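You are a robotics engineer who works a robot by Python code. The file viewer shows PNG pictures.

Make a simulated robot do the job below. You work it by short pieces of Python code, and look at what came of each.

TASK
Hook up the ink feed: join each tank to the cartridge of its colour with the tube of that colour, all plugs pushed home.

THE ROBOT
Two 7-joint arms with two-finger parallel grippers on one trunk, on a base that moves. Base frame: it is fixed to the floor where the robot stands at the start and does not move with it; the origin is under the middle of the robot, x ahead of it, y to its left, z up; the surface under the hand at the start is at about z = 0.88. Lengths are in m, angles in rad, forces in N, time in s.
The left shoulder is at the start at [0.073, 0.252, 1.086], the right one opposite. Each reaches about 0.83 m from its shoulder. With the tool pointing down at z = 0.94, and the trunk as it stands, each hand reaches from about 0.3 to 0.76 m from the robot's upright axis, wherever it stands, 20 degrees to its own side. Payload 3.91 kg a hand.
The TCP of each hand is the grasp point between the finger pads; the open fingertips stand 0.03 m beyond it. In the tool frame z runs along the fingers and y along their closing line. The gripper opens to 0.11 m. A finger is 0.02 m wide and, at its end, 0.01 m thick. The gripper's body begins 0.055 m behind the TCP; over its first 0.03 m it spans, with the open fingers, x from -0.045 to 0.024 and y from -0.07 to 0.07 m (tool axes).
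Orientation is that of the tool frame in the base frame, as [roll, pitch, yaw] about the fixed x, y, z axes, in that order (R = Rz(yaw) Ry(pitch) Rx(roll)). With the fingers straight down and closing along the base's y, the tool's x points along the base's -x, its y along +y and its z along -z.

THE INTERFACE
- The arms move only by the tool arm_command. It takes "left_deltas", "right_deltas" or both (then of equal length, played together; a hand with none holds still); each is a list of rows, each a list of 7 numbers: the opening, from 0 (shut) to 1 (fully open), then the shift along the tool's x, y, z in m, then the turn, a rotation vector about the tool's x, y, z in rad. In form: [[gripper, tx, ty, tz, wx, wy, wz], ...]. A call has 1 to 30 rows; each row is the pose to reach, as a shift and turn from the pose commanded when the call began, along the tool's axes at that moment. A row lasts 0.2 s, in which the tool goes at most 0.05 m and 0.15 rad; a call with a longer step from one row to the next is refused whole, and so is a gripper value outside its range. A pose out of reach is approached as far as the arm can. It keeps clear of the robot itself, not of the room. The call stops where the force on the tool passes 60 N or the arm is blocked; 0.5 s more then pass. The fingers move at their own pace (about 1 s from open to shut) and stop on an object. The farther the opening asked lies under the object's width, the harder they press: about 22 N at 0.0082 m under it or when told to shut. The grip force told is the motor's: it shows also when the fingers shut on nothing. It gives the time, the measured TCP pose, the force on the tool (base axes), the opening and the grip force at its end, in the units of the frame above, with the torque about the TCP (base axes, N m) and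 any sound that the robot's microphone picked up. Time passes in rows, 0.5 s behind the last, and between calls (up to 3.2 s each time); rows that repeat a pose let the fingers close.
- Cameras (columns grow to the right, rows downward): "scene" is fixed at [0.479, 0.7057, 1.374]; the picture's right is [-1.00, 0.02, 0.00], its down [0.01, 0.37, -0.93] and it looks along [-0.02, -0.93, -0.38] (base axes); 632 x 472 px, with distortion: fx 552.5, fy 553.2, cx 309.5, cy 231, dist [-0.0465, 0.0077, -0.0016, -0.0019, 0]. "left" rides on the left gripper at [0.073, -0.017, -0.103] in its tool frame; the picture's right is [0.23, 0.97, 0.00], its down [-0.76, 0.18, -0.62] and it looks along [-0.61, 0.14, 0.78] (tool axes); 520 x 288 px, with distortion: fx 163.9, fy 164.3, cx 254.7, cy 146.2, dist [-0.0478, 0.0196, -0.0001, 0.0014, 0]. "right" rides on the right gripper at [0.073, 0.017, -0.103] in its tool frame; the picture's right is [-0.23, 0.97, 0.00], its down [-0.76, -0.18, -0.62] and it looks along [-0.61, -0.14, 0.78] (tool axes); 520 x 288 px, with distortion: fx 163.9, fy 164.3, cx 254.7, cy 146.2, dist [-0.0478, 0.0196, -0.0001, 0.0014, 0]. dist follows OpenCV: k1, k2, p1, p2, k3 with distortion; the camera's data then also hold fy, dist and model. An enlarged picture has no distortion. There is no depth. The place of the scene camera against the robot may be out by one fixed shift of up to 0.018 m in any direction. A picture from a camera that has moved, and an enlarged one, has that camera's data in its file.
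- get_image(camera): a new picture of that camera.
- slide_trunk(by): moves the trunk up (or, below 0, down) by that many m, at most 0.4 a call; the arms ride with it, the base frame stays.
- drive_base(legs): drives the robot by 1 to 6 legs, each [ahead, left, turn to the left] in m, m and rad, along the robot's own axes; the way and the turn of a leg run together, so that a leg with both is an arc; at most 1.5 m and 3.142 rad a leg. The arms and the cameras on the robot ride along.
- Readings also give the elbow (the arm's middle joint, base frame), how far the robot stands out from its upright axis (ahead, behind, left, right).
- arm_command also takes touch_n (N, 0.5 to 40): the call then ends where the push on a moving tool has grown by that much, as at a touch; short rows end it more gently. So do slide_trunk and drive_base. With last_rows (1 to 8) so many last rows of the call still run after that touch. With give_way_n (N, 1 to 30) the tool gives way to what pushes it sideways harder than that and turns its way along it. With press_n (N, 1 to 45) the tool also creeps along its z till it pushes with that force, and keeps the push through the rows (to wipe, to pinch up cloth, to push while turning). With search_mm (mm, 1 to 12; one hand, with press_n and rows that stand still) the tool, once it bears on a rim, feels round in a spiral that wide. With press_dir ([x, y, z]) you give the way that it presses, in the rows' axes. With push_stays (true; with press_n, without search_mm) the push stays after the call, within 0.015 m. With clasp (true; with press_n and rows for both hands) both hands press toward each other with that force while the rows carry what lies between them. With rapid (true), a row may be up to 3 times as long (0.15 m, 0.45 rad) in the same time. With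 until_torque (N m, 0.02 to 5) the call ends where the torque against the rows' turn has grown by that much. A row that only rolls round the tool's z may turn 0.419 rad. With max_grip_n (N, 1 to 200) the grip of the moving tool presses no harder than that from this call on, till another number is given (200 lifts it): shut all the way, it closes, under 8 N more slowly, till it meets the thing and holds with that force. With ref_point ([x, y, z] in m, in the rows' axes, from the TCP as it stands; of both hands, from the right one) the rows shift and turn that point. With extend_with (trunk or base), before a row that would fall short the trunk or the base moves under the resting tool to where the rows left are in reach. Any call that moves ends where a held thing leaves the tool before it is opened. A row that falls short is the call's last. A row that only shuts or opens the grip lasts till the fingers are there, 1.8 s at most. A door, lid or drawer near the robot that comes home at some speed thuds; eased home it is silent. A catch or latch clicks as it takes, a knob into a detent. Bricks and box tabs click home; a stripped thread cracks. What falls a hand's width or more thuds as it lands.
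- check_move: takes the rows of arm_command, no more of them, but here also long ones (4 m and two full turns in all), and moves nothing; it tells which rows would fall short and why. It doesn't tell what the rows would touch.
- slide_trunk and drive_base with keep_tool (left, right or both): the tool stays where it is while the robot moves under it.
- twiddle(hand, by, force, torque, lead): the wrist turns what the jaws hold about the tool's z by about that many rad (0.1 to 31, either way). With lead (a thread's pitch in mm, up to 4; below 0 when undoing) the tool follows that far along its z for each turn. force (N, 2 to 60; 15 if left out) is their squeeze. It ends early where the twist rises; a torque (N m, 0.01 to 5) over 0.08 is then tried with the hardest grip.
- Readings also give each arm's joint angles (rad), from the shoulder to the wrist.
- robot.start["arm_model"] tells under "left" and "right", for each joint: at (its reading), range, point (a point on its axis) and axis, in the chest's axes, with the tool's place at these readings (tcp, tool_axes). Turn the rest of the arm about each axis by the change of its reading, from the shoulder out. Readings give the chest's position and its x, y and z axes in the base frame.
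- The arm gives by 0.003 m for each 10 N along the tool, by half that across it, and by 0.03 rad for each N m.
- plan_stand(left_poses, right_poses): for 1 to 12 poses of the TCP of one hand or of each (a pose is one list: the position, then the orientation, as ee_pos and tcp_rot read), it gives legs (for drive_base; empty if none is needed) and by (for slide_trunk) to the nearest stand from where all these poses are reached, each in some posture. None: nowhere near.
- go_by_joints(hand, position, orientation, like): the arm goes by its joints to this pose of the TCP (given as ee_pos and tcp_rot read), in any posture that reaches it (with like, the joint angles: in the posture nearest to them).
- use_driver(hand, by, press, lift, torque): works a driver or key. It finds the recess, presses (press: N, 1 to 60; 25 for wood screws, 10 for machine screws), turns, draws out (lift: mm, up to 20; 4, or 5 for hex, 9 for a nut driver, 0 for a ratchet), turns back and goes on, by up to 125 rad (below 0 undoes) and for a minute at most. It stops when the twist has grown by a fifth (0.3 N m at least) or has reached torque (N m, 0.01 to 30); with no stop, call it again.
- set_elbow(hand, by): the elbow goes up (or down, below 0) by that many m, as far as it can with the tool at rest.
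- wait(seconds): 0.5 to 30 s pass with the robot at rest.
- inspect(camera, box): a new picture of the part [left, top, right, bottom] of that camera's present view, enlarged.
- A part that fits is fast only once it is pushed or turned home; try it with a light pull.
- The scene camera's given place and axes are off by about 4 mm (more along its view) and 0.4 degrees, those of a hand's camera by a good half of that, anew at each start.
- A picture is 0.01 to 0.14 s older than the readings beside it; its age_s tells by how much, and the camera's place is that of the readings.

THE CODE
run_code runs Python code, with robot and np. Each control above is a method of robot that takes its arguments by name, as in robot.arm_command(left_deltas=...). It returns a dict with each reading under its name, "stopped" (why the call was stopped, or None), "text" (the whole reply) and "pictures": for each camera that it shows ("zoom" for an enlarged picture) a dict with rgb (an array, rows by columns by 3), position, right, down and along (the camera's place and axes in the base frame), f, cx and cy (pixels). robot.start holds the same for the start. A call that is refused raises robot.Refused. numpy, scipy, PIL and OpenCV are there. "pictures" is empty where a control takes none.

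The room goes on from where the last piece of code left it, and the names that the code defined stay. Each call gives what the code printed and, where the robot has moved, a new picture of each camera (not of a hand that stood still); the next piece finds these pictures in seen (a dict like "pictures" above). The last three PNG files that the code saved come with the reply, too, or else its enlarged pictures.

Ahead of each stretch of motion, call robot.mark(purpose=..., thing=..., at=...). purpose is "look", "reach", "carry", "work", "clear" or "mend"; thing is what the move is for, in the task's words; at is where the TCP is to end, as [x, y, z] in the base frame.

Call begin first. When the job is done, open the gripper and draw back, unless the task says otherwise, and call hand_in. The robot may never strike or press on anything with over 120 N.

Request:
begin()

```text
The code runs in /workdir/runs/start0.
clock: 0.0
left_ee_pos: [0.3643, 0.017, 1.2733]
left_tcp_rot: [3.141, -0.001, -3.14]
left_contact_force: [-0.5, -0.3, -1.3]
left_wrist_torque: [0.04, -0.03, -0.01]
left_width: 0.1099
left_finger_force: 0.1
left_joint angles: [2.841, 0.178, -1.309, 1.382, 2.281, -2.011, 1.468]
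left_elbow: [0.3139, 0.2813, 1.3161]
right_ee_pos: [0.3068, -0.305, 1.1903]
right_tcp_rot: [3.141, 0.001, 3.141]
right_contact_force: [-0.8, -0.1, 0.5]
right_wrist_torque: [-0.01, 0.0, -0.02]
right_width: 0.1102
right_finger_force: 0.1
right_joint angles: [0.546, 2.19, 0.719, 2.07, -0.667, 1.772, -2.307]
right_elbow: [0.0948, -0.5115, 1.2981]
trunk travel left (down, up): [-0.35, 0.164]
robot x, y, heading: [-0.0056, -0.0001, 0.001]
stands out: [0.415, 0.306, 0.354, 0.592]
chest position: [0.0563, -0.0004, 1.0954]
chest axes: [[0.8595, 0.0, -0.5112], [0.0, 1.0, 0.0], [0.5112, 0.0, 0.8595]]
at 0 s; pictures: scene, right, left
```

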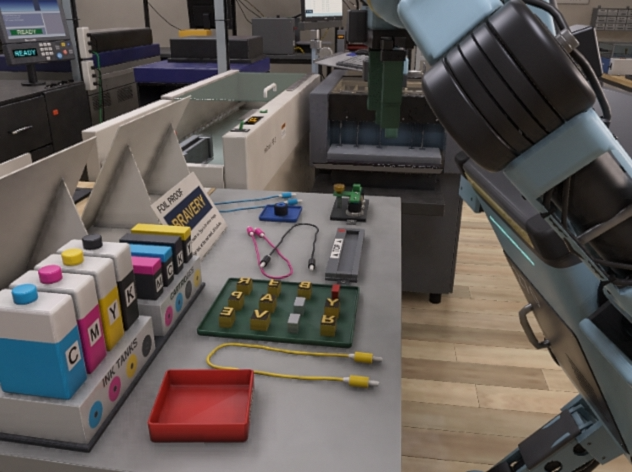

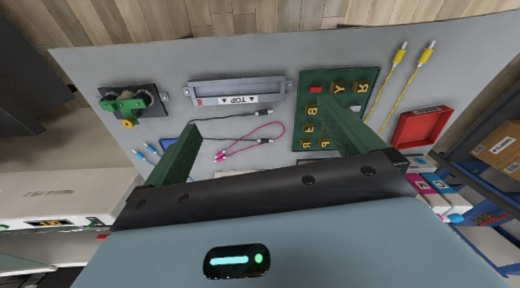

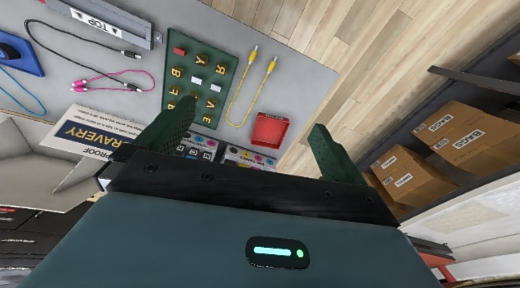

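```python
import numpy as np, cv2
from PIL import Image
print(robot.start.keys())
for k,v in robot.start['pictures'].items():
    print(k,{a:(b if a!='rgb' else b.shape) for a,b in v.items()})
print(robot.start['arm_model'])
r=robot.inspect(camera='scene',box=[0,210,240,472])
print({a:(b if a!='rgb' else b.shape) for a,b in r['pictures']['zoom'].items()})
r2=robot.inspect(camera='scene',box=[190,170,410,310])
r3=robot.inspect(camera='scene',box=[180,300,410,450])
```

```text
dict_keys(['stopped', 'text', 'clock', 'left_ee_pos', 'left_tcp_rot', 'left_contact_force', 'left_wrist_torque', 'left_width', 'left_finger_force', 'left_joint angles', 'left_elbow', 'right_ee_pos', 'right_tcp_rot', 'right_contact_force', 'right_wrist_torque', 'right_width', 'right_finger_force', 'right_joint angles', 'right_elbow', 'trunk travel left (down, up)', 'robot x, y, heading', 'stands out', 'chest position', 'chest axes', 'pictures', 'arm_model'])
scene {'position': array([0.479 , 0.7057, 1.374 ]), 'right': array([-0.9998,  0.0223,  0.    ]), 'down': array([ 0.0084,  0.3749, -0.927 ]), 'along': array([-0.0207, -0.9268, -0.375 ]), 'f': 552.5, 'cx': 309.5, 'cy': 231.0, 'fy': 553.2, 'dist': array([-0.0465,  0.0077, -0.0016, -0.0019,  0.    ]), 'model': 'radial', 'age_s': 0.104, 'rgb': (472, 632, 3)}
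right {'position': array([ 0.2337, -0.2875,  1.2917]), 'right': array([2.279e-01, 9.737e-01, 6.000e-04]), 'down': array([ 0.7612, -0.1786,  0.6235]), 'along': array([ 0.6071, -0.1417, -0.7819]), 'f': 163.9, 'cx': 254.7, 'cy': 146.2, 'fy': 164.3, 'dist': array([-0.0478,  0.0196, -0.0001,  0.0014,  0.    ]), 'model': 'radial', 'age_s': 0.025, 'rgb': (288, 520, 3)}
left {'position': array([ 2.9180e-01, -4.0000e-04,  1.3758e+00]), 'right': array([-0.2268,  0.9739,  0.0022]), 'down': array([0.7622, 0.1761, 0.6229]), 'along': array([ 0.6064,  0.143 , -0.7822]), 'f': 163.9, 'cx': 254.7, 'cy': 146.2, 'fy': 164.3, 'dist': array([-0.0478,  0.0196, -0.0001,  0.0014,  0.    ]), 'model': 'radial', 'age_s': 0.027, 'rgb': (288, 520, 3)}
{'left': {'at': [2.84209, 0.17837, -1.3097, 1.38195, 2.2808, -2.0101, 1.46782], 'range': [[-1.15192, 2.96706], [-0.40143, 2.56563], [-2.56563, 2.56563], [0.03491, 2.51327], [-2.86234, 2.86234], [-2.00713, 2.00713], [-3.00197, 3.00197]], 'point': [[0.02, 0.182, 0.0], [0.02, 0.252, 0.0], [0.049, 0.2697, 0.0939], [0.1107, 0.2825, 0.3201], [0.1068, 0.2046, 0.387], [0.078, 0.0165, 0.4732], [0.1061, 0.0165, 0.4259]], 'axis': [[0.0, -1.0, 0.0], [-0.9555, 0.0, 0.295], [-0.2903, -0.1775, -0.9403], [0.9366, -0.254, -0.2412], [0.138, 0.9005, -0.4123], [-0.8547, -0.1021, -0.509], [-0.5117, -0.0004, 0.8592]], 'slides': [False, False, False, False, False, False, False], 'tcp': [0.1752, 0.0166, 0.3099], 'tool_axes': [[-0.8592, 0.0007, -0.5117], [0.0004, 1.0, 0.0007], [0.5117, 0.0004, -0.8592]]}, 'right': {'at': [0.54699, 2.19004, 0.71908, 2.06996, -0.66654, 1.77203, -2.30802], 'range': [[-1.15192, 2.96706], [-0.40143, 2.56563], [-2.56563, 2.56563], [0.03491, 2.51327], [-2.86234, 2.86234], [-2.00713, 2.00713], [-3.00197, 3.00197]], 'point': [[0.02, -0.182, 0.0], [0.02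, -0.252, 0.0], [-0.0101, -0.3333, 0.0495], [-0.0696, -0.5115, 0.1905], [-0.0267, -0.4562, 0.2657], [0.0702, -0.3046, 0.372], [0.0983, -0.3046, 0.3247]], 'axis': [[0.0, -1.0, 0.0], [-0.8541, 0.0, -0.5201], [-0.3019, -0.8143, 0.4958], [-0.8813, 0.4368, 0.1807], [0.4638, 0.7254, 0.5085], [-0.6363, 0.6722, -0.3785], [0.5113, 0.0, -0.8594]], 'slides': [False, False, False, False, False, False, False], 'tcp': [0.1673, -0.3046, 0.2087], 'tool_axes': [[-0.8594, 0.0, -0.5113], [0.0, 1.0, 0.0], [0.5113, 0.0, -0.8594]]}}
{'position': array([0.479 , 0.7057, 1.374 ]), 'right': array([-0.9998,  0.0223,  0.    ]), 'down': array([ 0.0084,  0.3749, -0.927 ]), 'along': array([-0.0207, -0.9268, -0.375 ]), 'f': 975.8, 'cx': 593.2, 'cy': 36.9, 'age_s': 0.104, 'rgb': (472, 632, 3)}
at 0 s; pictures: 002_zoom.png, 003_zoom.png, 004_zoom.png
```

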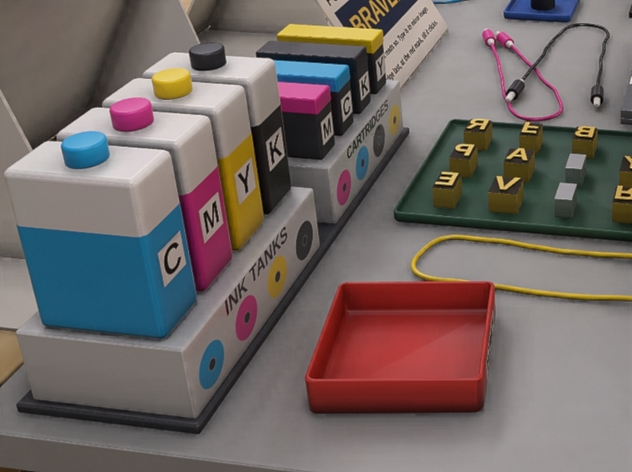

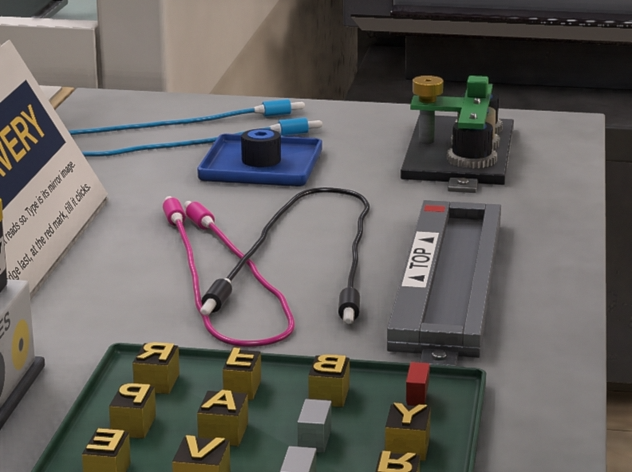

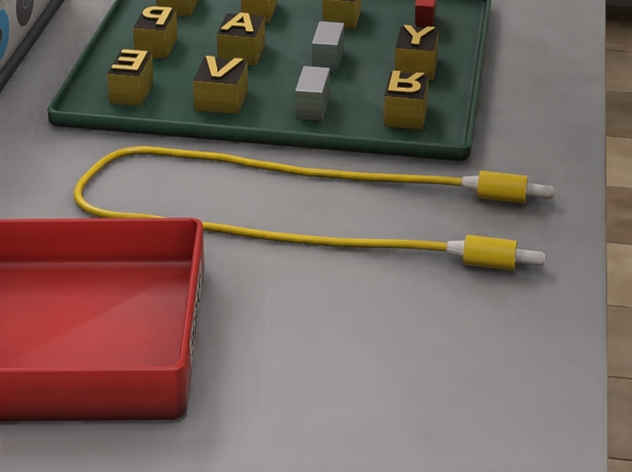

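```python
from scipy.spatial.transform import Rotation as Rot
def ray(p,u,v):
    f=p['f']; fy=p.get('fy',f)
    if 'dist' in p and p['dist'] is not None:
        K=np.array([[f,0,p['cx']],[0,fy,p['cy']],[0,0,1]])
        xy=cv2.undistortPointsIter(np.array([[[u,v]]],float),K,np.array(p['dist']),None,None,(cv2.TERM_CRITERIA_COUNT|cv2.TERM_CRITERIA_EPS,100,1e-9))[0,0]
    else: xy=np.array([(u-p['cx'])/f,(v-p['cy'])/fy])
    d=xy[0]*np.array(p['right'])+xy[1]*np.array(p['down'])+np.array(p['along'])
    return np.array(p['position']),d/np.linalg.norm(d)
def onz(p,u,v,z):
    o,d=ray(p,u,v); return o+d*(z-o[2])/d[2]
def onx(p,u,v,x):
    o,d=ray(p,u,v); return o+d*(x-o[0])/d[0]
def proj(p,X):
    X=np.array(X,float)-p['position']
    c=np.array([X@p['right'],X@p['down'],X@p['along']])
    x,y=c[0]/c[2],c[1]/c[2]
    if 'dist' in p:
        k1,k2,p1,p2,k3=p['dist']; r2=x*x+y*y; s=1+k1*r2+k2*r2*r2+k3*r2**3
        x,y=x*s+2*p1*x*y+p2*(r2+2*x*x), y*s+p1*(r2+2*y*y)+2*p2*x*y
    return np.array([p['f']*x+p['cx'],p.get('fy',p['f'])*y+p['cy']])
def tri(obs):
    A=np.zeros((3,3));b=np.zeros(3);rs=[]
    for p,u,v in obs:
        o,d=ray(p,u,v);M=np.eye(3)-np.outer(d,d);A+=M;b+=M@o;rs.append((o,M))
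    X=np.linalg.solve(A,b)
    return X,[round(float(np.linalg.norm(M@(X-o))),4) for o,M in rs]
Z={}
def zoom(name,cam,box):
    r=robot.inspect(camera=cam,box=box); Z[name]=r['pictures']['zoom']; return Z[name]
np.set_printoptions(precision=4,suppress=True)
zoom('s_tank','scene',[70,325,190,445])
zoom('s_cart','scene',[140,255,230,345])
zoom('l_sock','left',[165,115,305,195])
print(Z['l_sock']['rgb'].shape)
```

```text
(289, 520, 3)
at 0 s; pictures: 005_zoom.png, 006_zoom.png, 007_zoom.png
```

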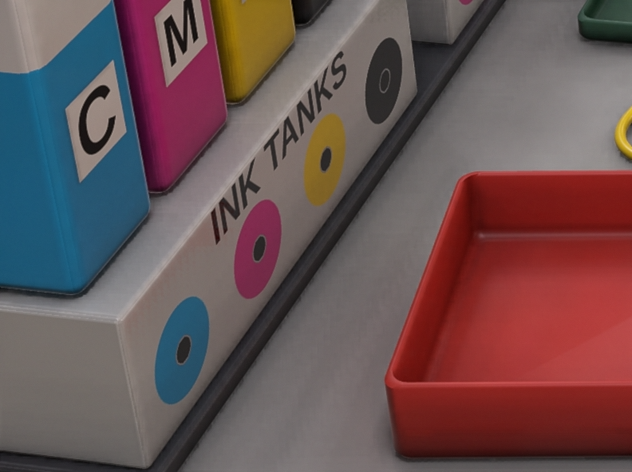

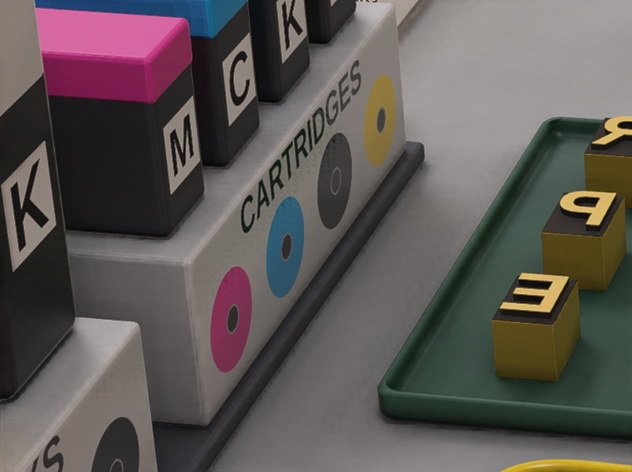

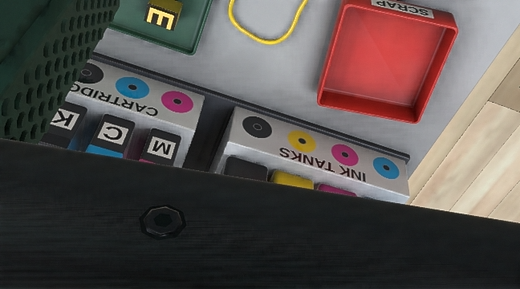

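```python
zoom('l_yel','left',[205,35,305,135])
zoom('l_mag','left',[55,35,175,105])
zoom('r_mag','right',[180,100,300,170])
```

```text
at 0 s; pictures: 008_zoom.png, 009_zoom.png, 010_zoom.png
```

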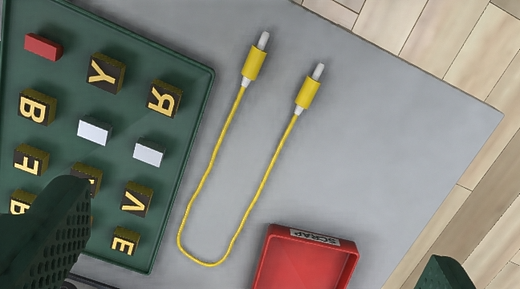

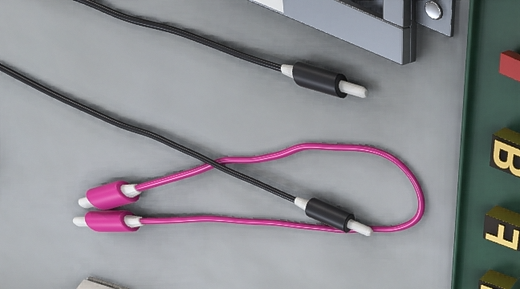

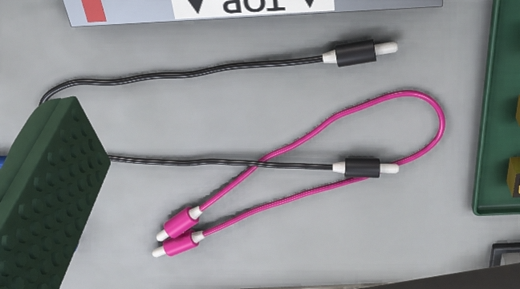

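```python
zoom('r_cy','right',[110,125,200,185])
zoom('r_yel','right',[365,30,455,90])
zoom('l_cy','left',[0,45,110,125])
```

```text
at 0 s; pictures: 011_zoom.png, 012_zoom.png, 013_zoom.png
```

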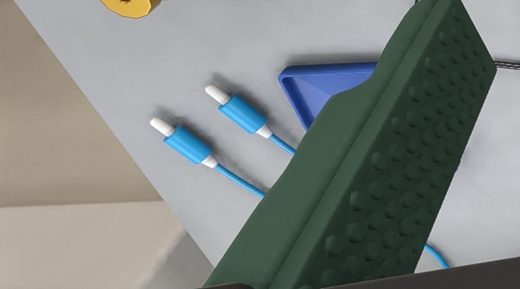

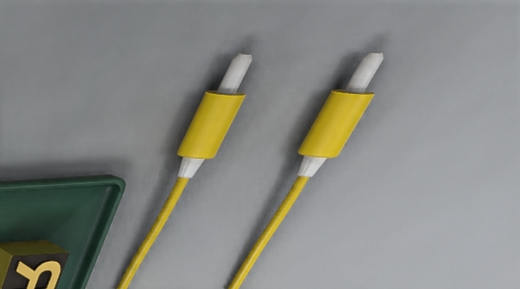

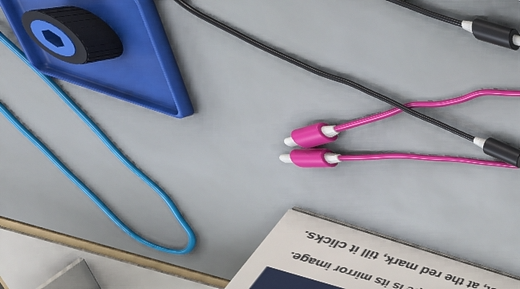

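```python
Z['s1']=r['pictures']['zoom'];Z['s2']=r2['pictures']['zoom'];Z['s3']=r3['pictures']['zoom']
S={}
for n,a,b,c in [('tC','s_tank',(183.5,349),(387,168)),('tM','s_tank',(259.5,248.5),(345,155)),('tY','s_tank',(325.5,159.5),(301.5,141)),('tK','s_tank',(385,80),(257,127)),
   ('cM','s_cart',(233,318.5),(177.5,101)),('cC','s_cart',(286.5,246),(132.5,87.5)),('cK','s_cart',(335.5,181),(87,73))]:
    X,e=tri([(Z[a],*b),(Z['l_sock'],*c)]);S[n]=X;print(n,X,e)
print('cY',onx(Z['s_cart'],381,119,S['cK'][0]))
def T(n,*o):
    X,e=tri([(Z[a],u,v) for a,u,v in o]);print(n,X,e);return X
T('Y1 tip',('s3',554,191),('l_yel',266,32),('r_yel',246,55))
T('Y1 rear',('s3',462,182),('l_yel',243,86),('r_yel',185,177))
T('Y2 tip',('s3',545,258),('l_yel',322,63),('r_yel',377,54))
T('Y2 rear',('s3',447,246),('l_yel',297,115),('r_yel',305,176))
T('K1 tip',('s2',348,321),('l_mag',366,93),('r_mag',397,47))
T('K1 rear',('s2',352,286),('l_mag',281,68),('r_mag',323,58))
T('K2 tip',('s2',205,313),('l_mag',372,232),('r_mag',399,168))
T('K2 rear',('s2',228,279),('l_mag',295,201),('r_mag',333,167))
T('M1 rear',('s2',213,226),('l_mag',138,188),('r_mag',200,209))
T('M2 rear',('s2',180,223),('l_mag',141,221),('r_mag',204,234))
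T('M1 tip',('l_mag',79,203),('r_mag',157,239))
T('M2 tip',('l_mag',73,221),('r_mag',153,254))
T('C1 tip',('s2',304,105),('r_cy',152,121))
T('C1 rear',('s2',254,110),('r_cy',217,165))
T('C2 tip',('s2',322,124),('r_cy',207,88))
T('C2 rear',('s2',270,128),('r_cy',271,135))
```

```text
tC [0.725  0.1619 0.9089] [0.006, 0.006]
tM [0.7167 0.1116 0.9084] [0.0058, 0.0058]
tY [0.7082 0.0612 0.9078] [0.0061, 0.0061]
tK [0.6991 0.0116 0.9083] [0.0062, 0.0062]
cM [ 0.6837 -0.0724  0.9084] [0.0067, 0.0067]
cC [ 0.6761 -0.1171  0.9088] [0.0065, 0.0065]
cK [ 0.6681 -0.1608  0.909 ] [0.0066, 0.0066]
cY [ 0.6681 -0.2215  0.9064]
Y1 tip [0.3483 0.0181 0.8867] [0.0065, 0.0028, 0.0037]
Y1 rear [0.3973 0.0074 0.8852] [0.0071, 0.0032, 0.0038]
Y2 tip [0.361  0.0752 0.8861] [0.0066, 0.0032, 0.0034]
Y2 rear [0.4104 0.0648 0.8855] [0.0069, 0.003, 0.004]
K1 tip [ 0.4461 -0.285   0.8851] [0.0083, 0.0048, 0.0036]
K1 rear [ 0.4418 -0.3344  0.8885] [0.0088, 0.0047, 0.0043]
K2 tip [ 0.5466 -0.3     0.8841] [0.0087, 0.005, 0.0037]
K2 rear [ 0.5324 -0.3483  0.8878] [0.009, 0.0046, 0.0044]
M1 rear [ 0.5507 -0.4614  0.8832] [0.008, 0.0049, 0.0031]
M2 rear [ 0.5772 -0.468   0.8833] [0.0082, 0.0048, 0.0034]
M1 tip [ 0.5684 -0.5051  0.8831] [0.001, 0.001]
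M2 tip [ 0.5837 -0.5149  0.8836] [0.0006, 0.0006]
C1 tip [ 0.4799 -0.7653  0.8853] [0.006, 0.006]
C1 rear [ 0.528  -0.7493  0.8851] [0.0067, 0.0067]
C2 tip [ 0.4629 -0.7086  0.8854] [0.0057, 0.0057]
C2 rear [ 0.5109 -0.6924  0.8861] [0.007, 0.007]
at 0 s; pictures: none, as the robot has not moved
```

```python
zoom('s_hand','scene',[320,0,500,140])
zoom('r_mag2','right',[208,145,238,168])
zoom('s_far','scene',[170,175,310,255])
```

```text
at 0 s; pictures: 014_zoom.png, 015_zoom.png, 016_zoom.png
```

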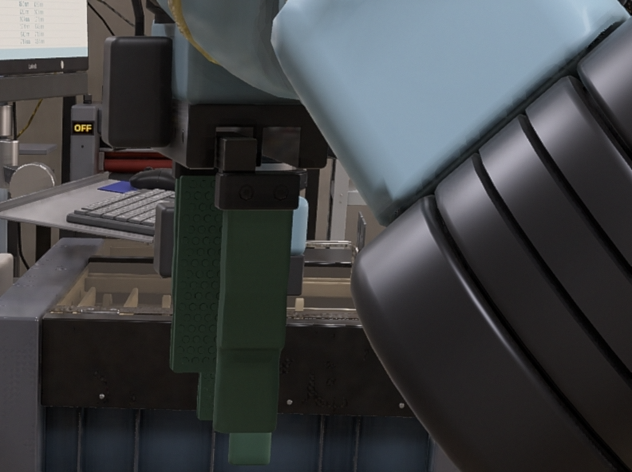

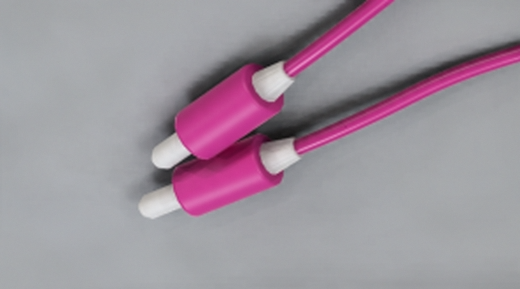

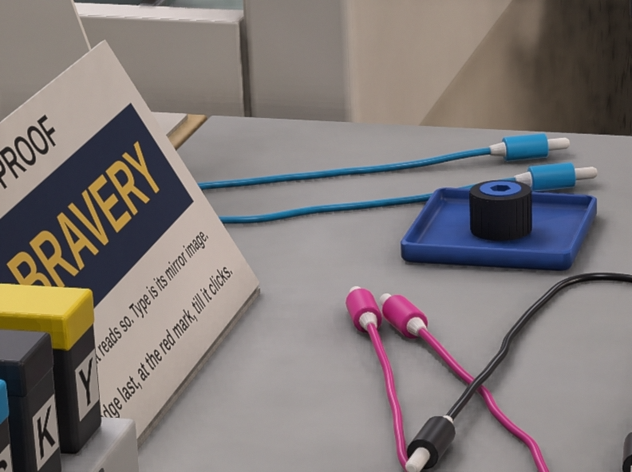

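```python
from scipy.optimize import least_squares
OBS={
'tC':[('s_tank',183.5,349),('l_sock',387,168)],'tM':[('s_tank',259.5,248.5),('l_sock',345,155)],'tY':[('s_tank',325.5,159.5),('l_sock',301.5,141)],'tK':[('s_tank',385,80),('l_sock',257,127)],
'cM':[('s_cart',233,318.5),('l_sock',177.5,101)],'cC':[('s_cart',286.5,246),('l_sock',132.5,87.5)],'cK':[('s_cart',335.5,181),('l_sock',87,73)],
'Y1t':[('s3',554,191),('l_yel',266,32),('r_yel',246,55)],'Y1r':[('s3',462,182),('l_yel',243,86),('r_yel',185,177)],
'Y2t':[('s3',545,258),('l_yel',322,63),('r_yel',377,54)],'Y2r':[('s3',447,246),('l_yel',297,115),('r_yel',305,176)],
'K1t':[('s2',348,321),('l_mag',366,93),('r_mag',397,47)],'K1r':[('s2',352,286),('l_mag',281,68),('r_mag',323,58)],
'K2t':[('s2',205,313),('l_mag',372,232),('r_mag',399,168)],'K2r':[('s2',228,279),('l_mag',295,201),('r_mag',333,167)],
'M1r':[('s_far',423,333),('l_mag',138,188),('r_mag2',289,70)],'M2r':[('s_far',371,326),('l_mag',141,221),('r_mag2',297,148)],
'M1t':[('l_mag',79,203),('r_mag2',153,162)],'M2t':[('l_mag',73,221),('r_mag2',140,210)],
'C1t':[('s_far',569,144),('r_cy',152,121)],'C1r':[('s_far',490,150),('r_cy',217,165)],'C2t':[('s_far',597,173),('r_cy',207,88)],'C2r':[('s_far',515,179),('r_cy',271,135)]}
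def adj(p,c):
    q=dict(p);R=Rot.from_rotvec(c[3:]).as_matrix()
    q['position']=p['position']+c[:3]
    for k in('right','down','along'):q[k]=R@p[k]
    return q
names=list(OBS)
X0=np.array([tri([(Z[a],u,v) for a,u,v in OBS[n]])[0] for n in names])
def res(x):
    C={'s':x[:6],'l':x[6:12],'r':x[12:18]};P=x[18:].reshape(-1,3);o=[]
    for n,X in zip(names,P):
        for a,u,v in OBS[n]:o+=list((proj(adj(Z[a],C[a[0]]),X)-[u,v])/1.5)
    o+=list(C['s']/([.01]*3+[.005]*3))+list(C['l']/([.002]*3+[.003]*3))+list(C['r']/([.002]*3+[.003]*3))
    return np.array(o)
sol=least_squares(res,np.r_[np.zeros(18),X0.ravel()],x_scale=0.01)
print(sol.x[:18].reshape(3,6),np.abs(sol.fun).max(),np.sqrt(np.mean(sol.fun**2)))
CS=sol.x[:6].copy();CL0=sol.x[6:12].copy();CR0=sol.x[12:18].copy()
P=dict(zip(names,sol.x[18:].reshape(-1,3)))
for n in names:print(n,P[n])
for n in['Y1','Y2','K1','K2','M1','M2','C1','C2']:
    d=P[n+'t']-P[n+'r'];print(n,np.linalg.norm(d),np.degrees(np.arctan2(d[1],d[0])))
p=adj(Z['s_hand'],CS)
for dy in(0.055,0.065,-0.055):
  for dx in(-.01,.01):print(dy,dx,proj(p,np.array([0.3068+dx,-0.305+dy,1.1903-0.03])))
```

```text
[[-0.008  -0.003  -0.0062  0.0025  0.002  -0.0007]
 [ 0.0001  0.0004  0.0011 -0.0011 -0.0001  0.0009]
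 [ 0.0002 -0.0003 -0.0008  0.0002 -0.0006 -0.0013]] 0.8464574735100427 0.281244912920279
tC [0.7186 0.1626 0.9079]
tM [0.7101 0.1126 0.9071]
tY [0.7019 0.0623 0.9065]
tK [0.6929 0.0129 0.9068]
cM [ 0.678  -0.0708  0.9069]
cC [ 0.6703 -0.1154  0.9071]
cK [ 0.6624 -0.159   0.9072]
Y1t [0.346  0.0198 0.8835]
Y1r [0.3951 0.0089 0.8824]
Y2t [0.359  0.0769 0.8833]
Y2r [0.4081 0.0659 0.8828]
K1t [ 0.4436 -0.285   0.882 ]
K1r [ 0.4393 -0.3344  0.8852]
K2t [ 0.5436 -0.2997  0.8819]
K2r [ 0.5294 -0.3479  0.8856]
M1r [ 0.548  -0.4605  0.8812]
M2r [ 0.5741 -0.4675  0.8818]
M1t [ 0.5695 -0.5067  0.8823]
M2t [ 0.5852 -0.5167  0.8827]
C1t [ 0.4743 -0.7632  0.8809]
C1r [ 0.5219 -0.7457  0.8824]
C2t [ 0.4576 -0.7069  0.8813]
C2r [ 0.5054 -0.69    0.8828]
Y1 0.05027406926073259 167.44932195132972
Y2 0.050333971342547926 167.3179118653054
K1 0.04970471827424163 85.01778926267433
K2 0.05038776708593578 73.63080383108596
M1 0.050968534937002805 -64.97945037782388
M2 0.050405985313322 -77.36371502280566
C1 0.05073429664076548 -159.81270072376898
C2 0.05068138719409648 -160.55015301635487
0.055 -0.01 [266.3452 453.8816]
0.055 0.01 [228.5037 453.9946]
0.065 -0.01 [269.5811 458.0117]
0.065 0.01 [231.374  458.1277]
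-0.055 -0.01 [234.4604 413.1856]
-0.055 0.01 [200.2223 413.2709]
at 0 s; pictures: none, as the robot has not moved
```

```python
p=adj(Z['s_hand'],CS)
for dy in(0.055,0.065,-0.055):
  for dx in(-.01,.01):print('L',dy,dx,proj(p,np.array([0.3643+dx,0.017+dy,1.2733-0.03])))
R0=np.diag([-1.,1,-1])
def RR(psi,th,roll=0): return Rot.from_euler('z',psi,degrees=True).as_matrix()@Rot.from_euler('y',-th,degrees=True).as_matrix()@Rot.from_euler('x',roll,degrees=True).as_matrix()@R0
def eul(R): return Rot.from_matrix(R).as_euler('xyz')
ST=dict(robot.start)
def meas(h,s=None):
    s=s or ST
    return np.array(s[h+'_ee_pos']),Rot.from_euler('xyz',s[h+'_tcp_rot']).as_matrix()
def row(g,p0,R0_,p,R): return [float(g)]+list(R0_.T@(p-p0))+list(Rot.from_matrix(R0_.T@R).as_rotvec())
def chk(h,wps):
    p0,Rr=meas(h)
    rows=[row(0.5,p0,Rr,np.array(p),RR(a,t)) for p,a,t in wps]
    r=robot.check_move(**{h+'_deltas':rows});print(h,r['text']);return r
for sg in (1,-1):
    a=167 if sg>0 else -193
    print('dir',sg)
    chk('left',[([.38,.04,1.2],a/3,10),([.39,.06,1.1],2*a/3,20),([.39,.07,1.0],a,30),([.39,.07,.91],a,30),([.39,.07,1.0],a,30),([.45,.07,1.05],(2*a-10)/3,30),([.55,.07,1.05],(a-20)/3,30),([.64,.07,.95],-10,30),([.68,.06,.928],-10,30)])
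    chk('right',[([.33,-.2,1.15],a/3,10),([.36,-.1,1.1],2*a/3,20),([.385,.01,1.0],a,30),([.385,.01,.91],a,30),([.385,.01,1.0],a,30),([.45,-.07,1.1],(2*a-10)/3,30),([.55,-.15,1.1],(a-20)/3,30),([.60,-.19,.95],-10,30),([.635,-.2,.928],-10,30)])
zoom('s_fing','scene',[355,80,435,140])
```

```text
L 0.055 -0.01 [272.6321 416.9695]
L 0.055 0.01 [215.0268 417.1156]
L 0.065 -0.01 [277.6755 422.7401]
L 0.065 0.01 [219.2187 422.8925]
L -0.055 -0.01 [225.537  363.0835]
L -0.055 0.01 [175.8863 363.177 ]
dir 1
left left hand would fall short: row 2, 3, 4, 5, 6 (row 2: joint 1, 7 at its end (1 is at the shoulder); short by 0.023 m and 0.227 rad; another posture of the arm reaches the last pose; with extend_with the robot looks for a place from which the rows are in reach)
right right hand would fall short: row 2, 3, 4, 5, 6, 7 (row 2: joint 2, 6, 7 at its end (1 is at the shoulder); short by 0.042 m and 0.349 rad; another posture of the arm reaches the last pose; with extend_with the robot looks for a place from which the rows are in reach)
dir -1
left left hand would fall short: row 3, 4, 5, 6 (row 3: joint 1, 7 at its end (1 is at the shoulder); short by 0.016 m and 0.89 rad; another posture of the arm reaches the last pose; with extend_with the robot looks for a place from which the rows are in reach)
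right right hand would fall short: row 2, 3, 4, 5, 6, 7, 8 (row 2: joint 2 at its end (1 is at the shoulder); short by 0.063 m and 0.611 rad; another posture of the arm reaches the last pose; with extend_with the robot looks for a place from which the rows are in reach)
at 0 s; pictures: scene, 021_zoom.png
```

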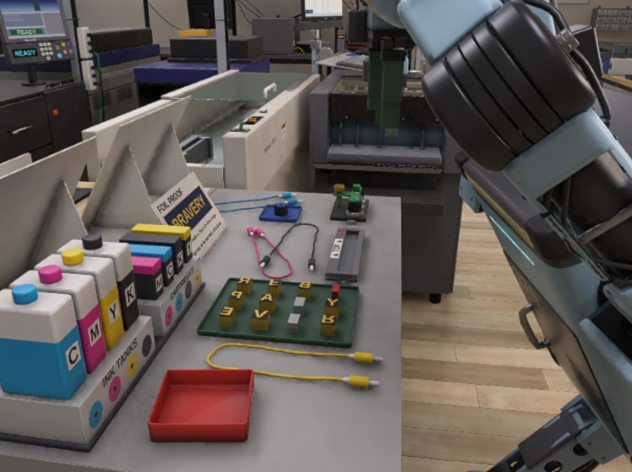

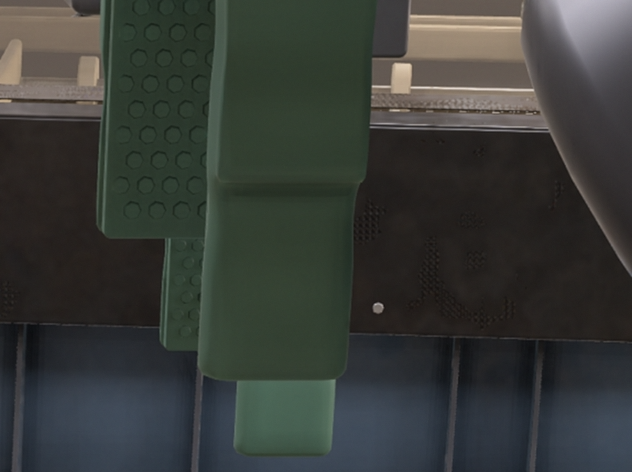

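```python
AM=robot.start['arm_model']
def chest(s=None):
    s=s or ST
    return np.array(s['chest position']),np.array(s['chest axes']).T
def fk(h,q,ch=None,full=False):
    m=AM[h];R=np.eye(3);t=np.zeros(3);pts=[];ax=[]
    for i in range(7):
        a=np.array(m['axis'][i]);a=a/np.linalg.norm(a);p=np.array(m['point'][i])
        pts.append(R@p+t);ax.append(R@a)
        Ri=Rot.from_rotvec(a*(q[i]-m['at'][i])).as_matrix()
        t=t+R@(p-Ri@p);R=R@Ri
    cp,cR=ch or chest()
    p=cp+cR@(R@np.array(m['tcp'])+t);Rt=cR@R@np.array(m['tool_axes']).T
    if full:return p,Rt,cp+np.array(pts)@cR.T,np.array(ax)@cR.T
    return p,Rt
for h in('left','right'):
    p,R,pts,ax=fk(h,ST[h+'_joint angles'],full=True);print(p,eul(R),pts)
def ik(h,p,R,q0,ch=None,margin=0.03,it=80):
    rg=np.array(AM[h]['range']);lo=rg[:,0]+margin;hi=rg[:,1]-margin
    q=np.clip(np.array(q0,float),lo,hi)
    for k in range(it):
        pp,Rr,pts,ax=fk(h,q,ch,True)
        e=np.r_[p-pp,0.3*Rot.from_matrix(R@Rr.T).as_rotvec()]
        if np.linalg.norm(e)<2e-4:break
        J=np.vstack([np.cross(ax,pp-pts).T,0.3*ax.T])
        w=np.ones(7)
        for _ in range(3):
            Jw=J*w;dq=w*(Jw.T@np.linalg.solve(Jw@Jw.T+1e-4*np.eye(6),e))
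            bad=((q<=lo+1e-9)&(dq<0))|((q>=hi-1e-9)&(dq>0))
            if not bad.any():break
            w[bad]=0
        dq*=min(1,0.4/max(1e-9,np.abs(dq).max()))
        q=np.clip(q+dq,lo,hi)
    return q,np.linalg.norm(e)
def sols(h,p,R,n=60,ch=None,seed=0):
    rg=np.array(AM[h]['range']);rs=np.random.RandomState(seed);out=[]
    for i in range(n):
        q,e=ik(h,np.array(p),R,rs.uniform(rg[:,0],rg[:,1]),ch)
        if e<1e-3 and all(np.abs(q-o).max()>0.35 for o in out):out.append(q)
    return sorted(out,key=lambda q:(round(q[2]>0),q[0]))
def show(h,p,a,t,ch=None):
    print(h,p,a,t)
    for q in sols(h,p,RR(a,t),ch=ch):
        print('  ',np.round(q,2),'elbow',np.round(fk(h,q,ch,True)[2][3],2))
show('left',[.39,.07,.91],167,30)
show('left',[.68,.06,.93],-10,30)
show('right',[.385,.01,.91],167,30)
show('right',[.635,-.2,.93],-10,30)
```

```text
[0.3653 0.0162 1.272 ] [ 3.1405 -0.0006  3.1402] [[0.0735 0.1816 1.0852]
 [0.0735 0.2516 1.0852]
 [0.1465 0.2693 1.151 ]
 [0.3153 0.282  1.3137]
 [0.3462 0.2041 1.3732]
 [0.3654 0.016  1.462 ]
 [0.3653 0.016  1.407 ]]
[ 0.3069 -0.3051  1.189 ] [-3.1413 -0.0006  3.1405] [[ 0.0735 -0.1824  1.0852]
 [ 0.0735 -0.2524  1.0852]
 [ 0.073  -0.3337  1.1431]
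 [ 0.0941 -0.5119  1.2947]
 [ 0.1694 -0.4566  1.3373]
 [ 0.3071 -0.305   1.379 ]
 [ 0.307  -0.305   1.324 ]]
left [0.39, 0.07, 0.91] 167 30
Traceback (most recent call last):
  File "code9", line 46, in <module>
    show('left',[.39,.07,.91],167,30)
    ~~~~^^^^^^^^^^^^^^^^^^^^^^^^^^^^^
  File "code9", line 44, in show
    for q in sols(h,p,RR(a,t),ch=ch):
             ~~~~^^^^^^^^^^^^^^^^^^^
  File "code9", line 41, in sols
    return sorted(out,key=lambda q:(round(q[2]>0),q[0]))
  File "code9", line 41, in <lambda>
    return sorted(out,key=lambda q:(round(q[2]>0),q[0]))
                                    ~~~~~^^^^^^^^
TypeError: type numpy.bool doesn't define __round__ method
at 0 s; pictures: none, as the robot has not moved
```

```python
def sols(h,p,R,n=60,ch=None,seed=0):
    rg=np.array(AM[h]['range']);rs=np.random.RandomState(seed);out=[]
    for i in range(n):
        q,e=ik(h,np.array(p),R,rs.uniform(rg[:,0],rg[:,1]),ch)
        if e<1e-3 and all(np.abs(q-o).max()>0.35 for o in out):out.append(q)
    return sorted(out,key=lambda q:(int(q[2]>0),q[0]))
show('left',[.39,.07,.91],167,30)
show('left',[.68,.06,.93],-10,30)
show('right',[.385,.01,.91],167,30)
show('right',[.635,-.2,.93],-10,30)
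```

```text
left [0.39, 0.07, 0.91] 167 30
   [ 1.86  0.34 -1.3   1.75 -1.26  1.98  1.29] elbow [0.39 0.34 1.01]
   [ 2.02  0.37 -1.49  1.75  1.99 -1.83 -1.91] elbow [0.39 0.34 1.06]
   [ 2.62  0.18 -2.25  1.75 -0.63  1.31  0.82] elbow [0.37 0.29 1.23]
   [ 2.77  0.03 -2.46  1.75  2.75 -1.2  -2.53] elbow [0.35 0.24 1.27]
left [0.68, 0.06, 0.93] -10 30
   [ 1.45 -0.35 -0.08  1.32 -0.21 -1.75  0.03] elbow [0.34 0.13 0.92]
   [ 1.57 -0.01 -0.56  1.32 -2.81  1.72 -2.72] elbow [0.37 0.23 0.94]
   [ 1.76  0.19 -0.96  1.32 -2.42  1.57 -2.46] elbow [0.39 0.29 0.99]
   [ 1.83  0.23 -1.08  1.32  0.82 -1.51  0.74] elbow [0.39 0.3  1.01]
   [ 2.06  0.3  -1.46  1.32 -2.04  1.3  -2.26] elbow [0.4  0.32 1.07]
   [ 2.36  0.26 -1.94  1.32  1.45 -1.01  0.98] elbow [0.39 0.31 1.16]
   [ 2.66  0.03 -2.52  1.32  2.02 -0.6   0.89] elbow [0.37 0.24 1.24]
   [ 2.67  0.02 -2.54  1.32 -1.1   0.59 -2.26] elbow [0.37 0.24 1.24]
right [0.385, 0.01, 0.91] 167 30
   [ 1.65  0.15 -1.05  1.69  1.7  -1.98 -1.36] elbow [ 0.38 -0.28  0.95]
   [ 1.66  0.16 -1.06  1.69 -1.43  1.96  1.78] elbow [ 0.38 -0.28  0.95]
   [ 2.08  0.27 -1.57  1.69 -1.07  1.53  1.64] elbow [ 0.4  -0.31  1.08]
   [ 2.59  0.1  -2.19  1.69 -0.5   1.13  1.23] elbow [ 0.38 -0.26  1.22]
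   [ 2.69  0.02 -2.32  1.69  2.82 -1.07 -2.05] elbow [ 0.36 -0.24  1.25]
right [0.635, -0.2, 0.93] -10 30
   [ 1.33 -0.06 -0.14  1.68 -0.12 -1.97  0.26] elbow [ 0.33 -0.23  0.87]
   [ 1.44  0.27 -0.5   1.68 -2.79  1.92 -2.48] elbow [ 0.34 -0.33  0.91]
   [ 1.57  0.44 -0.75  1.68  0.6  -1.82  0.87] elbow [ 0.35 -0.38  0.95]
   [ 1.71  0.54 -0.97  1.68 -2.37  1.71 -2.13] elbow [ 0.35 -0.4   0.98]
   [ 2.18  0.65 -1.65  1.68 -2.01  1.35 -1.88] elbow [ 0.36 -0.43  1.1 ]
   [ 2.47  0.58 -2.05  1.68  1.32 -1.11  1.35] elbow [ 0.35 -0.41  1.18]
   [ 2.76  0.35 -2.54  1.68 -1.54  0.73 -1.73] elbow [ 0.34 -0.35  1.26]
   [-1.07  2.49  1.65  1.68  1.06 -1.44  1.22] elbow [ 0.36 -0.43  1.08]
   [-0.73  2.54  1.18  1.68 -1.87  1.17 -1.8 ] elbow [ 0.35 -0.42  1.16]
   [-0.73  2.54  1.17  1.68  1.28 -1.16  1.34] elbow [ 0.35 -0.42  1.16]
   [ 1.33 -0.35  0.14  1.68 -0.48 -1.88 -0.05] elbow [ 0.32 -0.14  0.89]
at 0 s; pictures: none, as the robot has not moved
```

```python
def chy(dy,dx=0):
    c=chest(robot.start);return (c[0]+[dx,dy,0],c[1])
def show(h,p,a,t,ch=None,n=40):
    print(h,p,a,t,'base y',None if ch is None else round(ch[0][1],2))
    for q in sols(h,p,RR(a,t),ch=ch,n=n):
        print('  ',np.round(q,2),'elbow',np.round(fk(h,q,ch,True)[2][3],2))
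c=chy(-0.07)
show('right',[.533,-.335,.908],74,30,c)
show('right',[.44,-.32,.908],85,30,c)
show('right',[.576,-.48,.908],-77,30,c)
show('right',[.665,.017,.93],-10,30,c)
show('left',[.63,-.2,.93],-10,30,c)
c=chy(-0.6)
show('right',[.51,-.75,.908],-160,30,c)
show('left',[.495,-.695,.908],-160,30,c)
```

```text
right [0.533, -0.335, 0.908] 74 30 base y -0.07
   [ 1.2   0.53 -0.15  1.8   1.19 -1.97 -0.69] elbow [ 0.28 -0.49  0.88]
   [ 1.31  0.8  -0.47  1.8  -1.71  1.68  2.53] elbow [ 0.26 -0.55  0.93]
   [ 1.37  0.86 -0.57  1.8   1.49 -1.6  -0.61] elbow [ 0.26 -0.56  0.95]
   [ 2.43  1.05 -2.03  1.8  -1.1   0.95  2.4 ] elbow [ 0.26 -0.6   1.13]
   [-1.03  2.05  1.52  1.8   1.88 -1.1  -0.66] elbow [ 0.25 -0.6   1.09]
   [-0.54  2.15  0.87  1.8   2.17 -0.85 -0.81] elbow [ 0.26 -0.59  1.16]
   [-0.45  2.2   0.74  1.8  -0.88  0.79  2.27] elbow [ 0.26 -0.58  1.18]
   [-0.23  2.46  0.31  1.8   2.83 -0.6  -1.3 ] elbow [ 0.28 -0.52  1.26]
   [-0.21  2.53  0.23  1.8  -0.14  0.58  1.71] elbow [ 0.28 -0.51  1.27]
   [ 2.72 -0.33  2.46  1.8  -1.73 -1.28 -2.48] elbow [ 0.35 -0.23  1.25]
   [ 2.77 -0.28  2.53  1.8   1.36  1.21  0.68] elbow [ 0.35 -0.25  1.26]
right [0.44, -0.32, 0.908] 85 30 base y -0.07
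   [ 1.16  0.96 -0.42  2.1   1.6  -1.64 -0.62] elbow [ 0.21 -0.59  0.94]
   [ 1.22  1.02 -0.52  2.1  -1.51  1.56  2.52] elbow [ 0.21 -0.6   0.96]
   [ 2.59  1.18 -2.19  2.1  -1.12  0.94  2.35] elbow [ 0.21 -0.62  1.14]
   [-1.12  1.9   1.63  2.1  -1.28  1.15  2.45] elbow [ 0.21 -0.63  1.08]
   [-1.03  1.9   1.52  2.1   1.88 -1.12 -0.71] elbow [ 0.21 -0.63  1.08]
   [-0.43  2.    0.8   2.1   2.07 -0.88 -0.82] elbow [ 0.21 -0.62  1.16]
   [-0.22  2.12  0.51  2.1  -0.89  0.74  2.18] elbow [ 0.22 -0.6   1.2 ]
   [-0.12  2.25  0.34  2.1   2.45 -0.63 -1.12] elbow [ 0.23 -0.57  1.24]
   [-0.05  2.44  0.16  2.1   2.83 -0.53 -1.45] elbow [ 0.24 -0.53  1.28]
   [-0.03  2.53  0.09  2.1  -0.08  0.51  1.49] elbow [ 0.25 -0.51  1.3 ]
   [ 2.86 -0.37  2.53  2.1  -1.8  -1.26 -2.8 ] elbow [ 0.32 -0.22  1.28]
   [ 2.86 -0.37  2.54  2.1   1.34  1.25  0.35] elbow [ 0.32 -0.22  1.28]
right [0.576, -0.48, 0.908] -77 30 base y -0.07
   [ 1.82  0.87 -1.19  1.62  0.89 -1.94  1.9 ] elbow [ 0.3  -0.56  1.03]
   [ 1.86  0.88 -1.25  1.62 -2.22  1.92 -1.22] elbow [ 0.3  -0.56  1.04]
   [ 2.07  0.91 -1.56  1.62  1.08 -1.79  2.01] elbow [ 0.3  -0.57  1.08]
   [ 2.43  0.85 -2.08  1.62 -1.83  1.56 -1.04] elbow [ 0.31 -0.55  1.15]
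   [-1.12  2.24  1.66  1.62 -2.1   1.82 -1.15] elbow [ 0.3  -0.57  1.07]
   [-1.06  2.24  1.57  1.62  1.08 -1.79  2.01] elbow [ 0.3  -0.57  1.08]
   [-0.4   2.54  0.5   1.62 -1.51  1.2  -1.01] elbow [ 0.32 -0.5   1.23]
   [-0.4   2.54  0.5   1.62  1.63 -1.2   2.14] elbow [ 0.32 -0.5   1.23]
   [ 1.36 -0.15  0.35  1.62 -0.91 -1.93  0.62] elbow [ 0.34 -0.28  0.88]
   [ 1.45 -0.33  0.58  1.62  2.01  1.75 -2.64] elbow [ 0.34 -0.23  0.91]
   [ 2.68 -0.36  2.51  1.62  0.4   0.55 -2.17] elbow [ 0.35 -0.22  1.24]
   [ 2.7  -0.34  2.54  1.62 -2.8  -0.55  1.01] elbow [ 0.35 -0.23  1.24]
right [0.665, 0.017, 0.93] -10 30 base y -0.07
   [ 1.79 -0.37 -0.77  0.81  0.21 -1.64  0.95] elbow [ 0.37 -0.18  1.01]
   [ 1.84 -0.33 -0.91  0.81 -2.77  1.62 -2.12] elbow [ 0.37 -0.19  1.02]
   [ 2.13 -0.23 -1.58  0.81  1.11 -1.4   1.26] elbow [ 0.39 -0.22  1.09]
   [ 2.16 -0.23 -1.65  0.81 -1.96  1.37 -1.87] elbow [ 0.39 -0.22  1.1 ]
left [0.63, -0.2, 0.93] -10 30 base y -0.07
   [ 1.68 -0.37 -0.76  1.01  0.26 -1.64  0.69] elbow [0.36 0.04 0.98]
   [ 1.71 -0.35 -0.81  1.01 -2.83  1.63 -2.42] elbow [0.36 0.05 0.99]
   [ 1.87 -0.24 -1.12  1.01 -2.48  1.53 -2.24] elbow [0.38 0.08 1.02]
   [ 2.03 -0.19 -1.41  1.01  0.97 -1.4   1.03] elbow [0.39 0.09 1.07]
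   [ 2.16 -0.19 -1.62  1.01 -1.96  1.28 -2.05] elbow [0.39 0.09 1.1 ]
   [ 2.57 -0.37 -2.38  1.01 -1.08  0.81 -2.08] elbow [0.35 0.04 1.2 ]
right [0.51, -0.75, 0.908] -160 30 base y -0.6
   [ 2.09  0.38 -1.59  1.32 -1.27  1.98  0.65] elbow [ 0.39 -0.95  1.08]
   [ 2.27  0.35 -1.88  1.32  2.07 -1.81 -2.56] elbow [ 0.39 -0.94  1.13]
left [0.495, -0.695, 0.908] -160 30 base y -0.6
   [ 1.84 -0.17 -1.07  0.92  1.55 -1.92 -1.68] elbow [ 0.39 -0.43  1.01]
   [ 1.87 -0.15 -1.15  0.92 -1.51  1.87  1.46] elbow [ 0.39 -0.43  1.02]
   [ 2.39 -0.21 -2.22  0.92 -0.38  1.42  1.14] elbow [ 0.39 -0.44  1.16]
at 0 s; pictures: none, as the robot has not moved
```

```python
pf=Z['s_fing']
for h,dy in(('left',.065),('left',-.055),('right',.065),('right',-.055)):
    p0,_=meas(h,robot.start)
    print(h,dy,[proj(adj(pf,CS),p0+[dx,dy,-.03]).round(1) for dx in(.01,-.01)])
FT=[('left',[.01,.065,-.03],(202,380)),('left',[-.01,.065,-.03],(346,380)),('left',[.01,-.055,-.03],(103,238)),('right',[.01,.065,-.03],(236,455)),('right',[-.01,.065,-.03],(332,455)),('right',[.01,-.055,-.03],(164,350))]
def res2(x):
    o=list(res(x[:-1]))
    for h,d,uv in FT:
        o+=list((proj(adj(pf,x[:6]),meas(h,robot.start)[0]+d-[0,0,x[-1]])-uv)/6)
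    return np.array(o+[x[-1]/0.001])
sol=least_squares(res2,np.r_[sol.x,0],x_scale=0.01)
print(sol.x[:18].reshape(3,6),sol.x[-1],np.abs(sol.fun).max())
CS=sol.x[:6].copy();CL0=sol.x[6:12].copy();CR0=sol.x[12:18].copy()
P=dict(zip(names,sol.x[18:-1].reshape(-1,3)))
for n in names:print(n,P[n])
sc=adj(robot.start['pictures']['scene'],CS);zt=0.877
for n,uv in dict(table_fr=(401,197),table_near=(401,460),tray1=(198,333),tray2=(354,345),tray3=(361,287),tray4=(230,280),red1=(151,441),red2=(247,441),sign1=(227,226),sign2=(198,262),blue1=(260,220),blue2=(297,222),stick1=(325,280),stick2=(358,282),roller=(349,222)).items():print(n,onz(sc,*uv,zt))
zoom('s_y','scene',[335,340,395,395])
```

```text
left 0.065 [array([212.8, 356.3]), array([350.2, 356. ])]
left -0.055 [array([110.9, 215.9]), array([227.6, 215.7])]
right 0.065 [array([241.4, 439.1]), array([331.2, 438.9])]
right -0.055 [array([168.1, 333.7]), array([248.6, 333.5])]
[[-0.0097 -0.008  -0.0044  0.0024  0.0027 -0.0004]
 [-0.0004 -0.0004  0.0018 -0.0018 -0.0003  0.0011]
 [ 0.0001  0.0003  0.0005  0.0005 -0.0013 -0.0003]] 0.0005470736910659788 0.9658179992200894
tC [0.7155 0.1604 0.9118]
tM [0.707  0.1107 0.9111]
tY [0.6988 0.0608 0.9106]
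tK [0.6899 0.0118 0.911 ]
cM [ 0.675  -0.0714  0.9112]
cC [ 0.6674 -0.1157  0.9114]
cK [ 0.6595 -0.159   0.9115]
Y1t [0.345  0.0185 0.888 ]
Y1r [0.3938 0.0077 0.8869]
Y2t [0.3578 0.0752 0.8877]
Y2r [0.4066 0.0642 0.8873]
K1t [ 0.4421 -0.284   0.8867]
K1r [ 0.4378 -0.333   0.89  ]
K2t [ 0.5414 -0.2986  0.8867]
K2r [ 0.5273 -0.3464  0.8903]
M1r [ 0.5457 -0.4581  0.8861]
M2r [ 0.5717 -0.465   0.8867]
M1t [ 0.5669 -0.5037  0.8874]
M2t [ 0.5824 -0.5136  0.8878]
C1t [ 0.4726 -0.7577  0.8862]
C1r [ 0.5199 -0.7405  0.8876]
C2t [ 0.456  -0.702   0.8865]
C2r [ 0.5035 -0.6854  0.8879]
table_fr [ 0.1791 -0.7585  0.877 ]
table_near [0.3486 0.2056 0.877 ]
tray1 [ 0.632  -0.0743  0.877 ]
tray2 [ 0.3812 -0.0353  0.877 ]
tray3 [ 0.3492 -0.2286  0.877 ]
tray4 [ 0.6005 -0.2619  0.877 ]
red1 [0.6504 0.1689 0.877 ]
red2 [0.5325 0.1702 0.877 ]
sign1 [ 0.639  -0.5464  0.877 ]
sign2 [ 0.6759 -0.3444  0.877 ]
blue1 [ 0.5617 -0.5856  0.877 ]
blue2 [ 0.4699 -0.5705  0.877 ]
stick1 [ 0.4161 -0.2589  0.877 ]
stick2 [ 0.3527 -0.2492  0.877 ]
roller [ 0.3418 -0.5685  0.877 ]
at 0 s; pictures: 023_zoom.png
```

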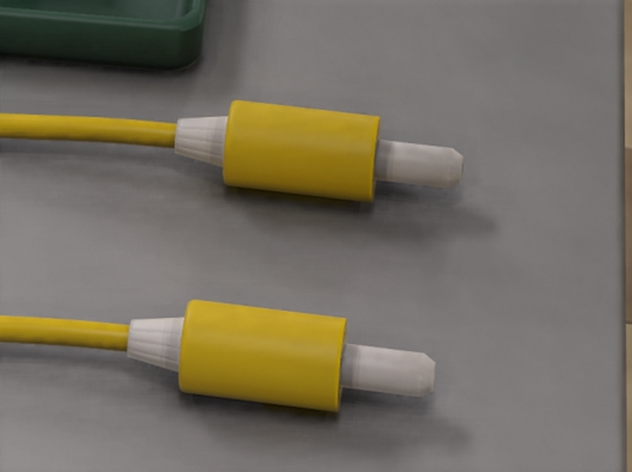

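```python
TH=25.;ZT=0.880;FL=0.0305
CMD={h:dict(p=meas(h,robot.start)[0],R=RR(0,0),psi=0.,th=0.,g=1.) for h in('left','right')}
def U(psi): return np.array([np.cos(np.radians(psi)),np.sin(np.radians(psi)),0.])
def chaikin(Q,n=3):
    for _ in range(n):
        N=[Q[0]]
        for i,(a,b) in enumerate(zip(Q[:-1],Q[1:])):
            if i>0:N.append(.75*a+.25*b)
            if i<len(Q)-2:N.append(.25*a+.75*b)
        N.append(Q[-1]);Q=N
    return np.array(Q)
def plan(h,wps,vp=0.04,vr=0.135,n=None,ease=True,start=None):
    c=start or CMD[h]
    Q=[np.r_[c['p'],c['psi'],c['th'],c['g']]]+[np.r_[w[0],w[1],w[2],w[3]] for w in wps]
    Q=chaikin([np.array(q,float) for q in Q]) if len(Q)>2 else np.array(Q)
    d=np.diff(Q,axis=0)
    cost=np.maximum(np.linalg.norm(d[:,:3],axis=1)/vp,np.radians(np.hypot(d[:,3],d[:,4]))/vr)+1e-6
    s=np.r_[0,np.cumsum(cost)]
    if n is None:n=max(1,int(np.ceil(s[-1]+(1.5 if ease and s[-1]>1 else 0))))
    w=np.ones(n)
    if ease and n>=3:
        w[0]=.6;w[-1]=.4
        if n>=5:w[-2]=.8
    t=np.cumsum(w)/w.sum()*s[-1]
    return np.array([[np.interp(ti,s,Q[:,k]) for k in range(6)] for ti in t])
def torows(h,pl,start=None):
    c=start or CMD[h];rows=[];prev=np.zeros(3)
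    for q in pl:
        r_=row(q[5],c['p'],c['R'],q[:3],RR(q[3],q[4]));v=np.array(r_[4:]);a=np.linalg.norm(v)
        if a>1.5:
            v2=v/a*(a-2*np.pi)
            if np.linalg.norm(v2-prev)<np.linalg.norm(v-prev):v=v2
        prev=v;rows.append([float(x) for x in r_[:4]+list(v)])
    return rows
def upd(r):
    for k,v in r.items():
        if k!='pictures':ST[k]=v
def pt(R):
    y=R[:,1];psi=np.degrees(np.arctan2(-y[0],y[1]));z=R[:,2]
    return psi,np.degrees(np.arctan2(z@U(psi),-z[2]))
def resync(h):
    p,R=meas(h);psi,th=pt(R);psi+=360*np.round((CMD[h]['psi']-psi)/360)
    CMD[h].update(p=p,R=R,psi=psi,th=th)
PICS={}
def rep(r,hs):
    print('t',r.get('clock'),'stopped',r['stopped'])
    for h in hs:
        p,R=meas(h,r);print(' ',h,p,np.round(pt(R),2),'cmd',CMD[h]['p'],'F',r[h+'_contact_force'],'w',r[h+'_width'],r[h+'_finger_force'],'q',r[h+'_joint angles'])
    ex=[l for l in r['text'].split('\n') if not any(l.startswith(k) for k in('clock','left_','right_','trunk','robot x','stands','chest'))]
    if ex:print('  ',ex)
def run(pls,**kw):
    r=robot.arm_command(**{h+'_deltas':torows(h,pl) for h,pl in pls.items()},**kw);upd(r)
    for h,pl in pls.items():
        q=pl[-1];CMD[h].update(p=q[:3].copy(),R=RR(q[3],q[4]),psi=q[3],th=q[4],g=q[5])
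        if r['stopped'] or 'press_n' in kw or np.linalg.norm(meas(h)[0]-q[:3])>0.006:resync(h)
    PICS.update(r['pictures']);rep(r,pls);return r
def check(pls):
    print(robot.check_move(**{h+'_deltas':torows(h,pl) for h,pl in pls.items()})['text'])
def tcp_for(tip,psi,th=TH,zc=None):
    c=np.array(tip,float)-0.0275*U(psi);c[2]=(ZT+0.001+0.01*np.sin(np.radians(th))) if zc is None else zc
    return c-FL*RR(psi,th)[:,2]
gY2=tcp_for(P['Y2t'],167.3);print(gY2)
pl=plan('left',[(gY2+[0,0,.17],-170,22,.4),(gY2+[0,0,.05],-192.7,TH,.36)],vr=0.135)
print(len(pl));check({'left':pl})
```

```text
[0.3972 0.0663 0.9129]
27
every row is in reach
at 0 s; pictures: scene
```

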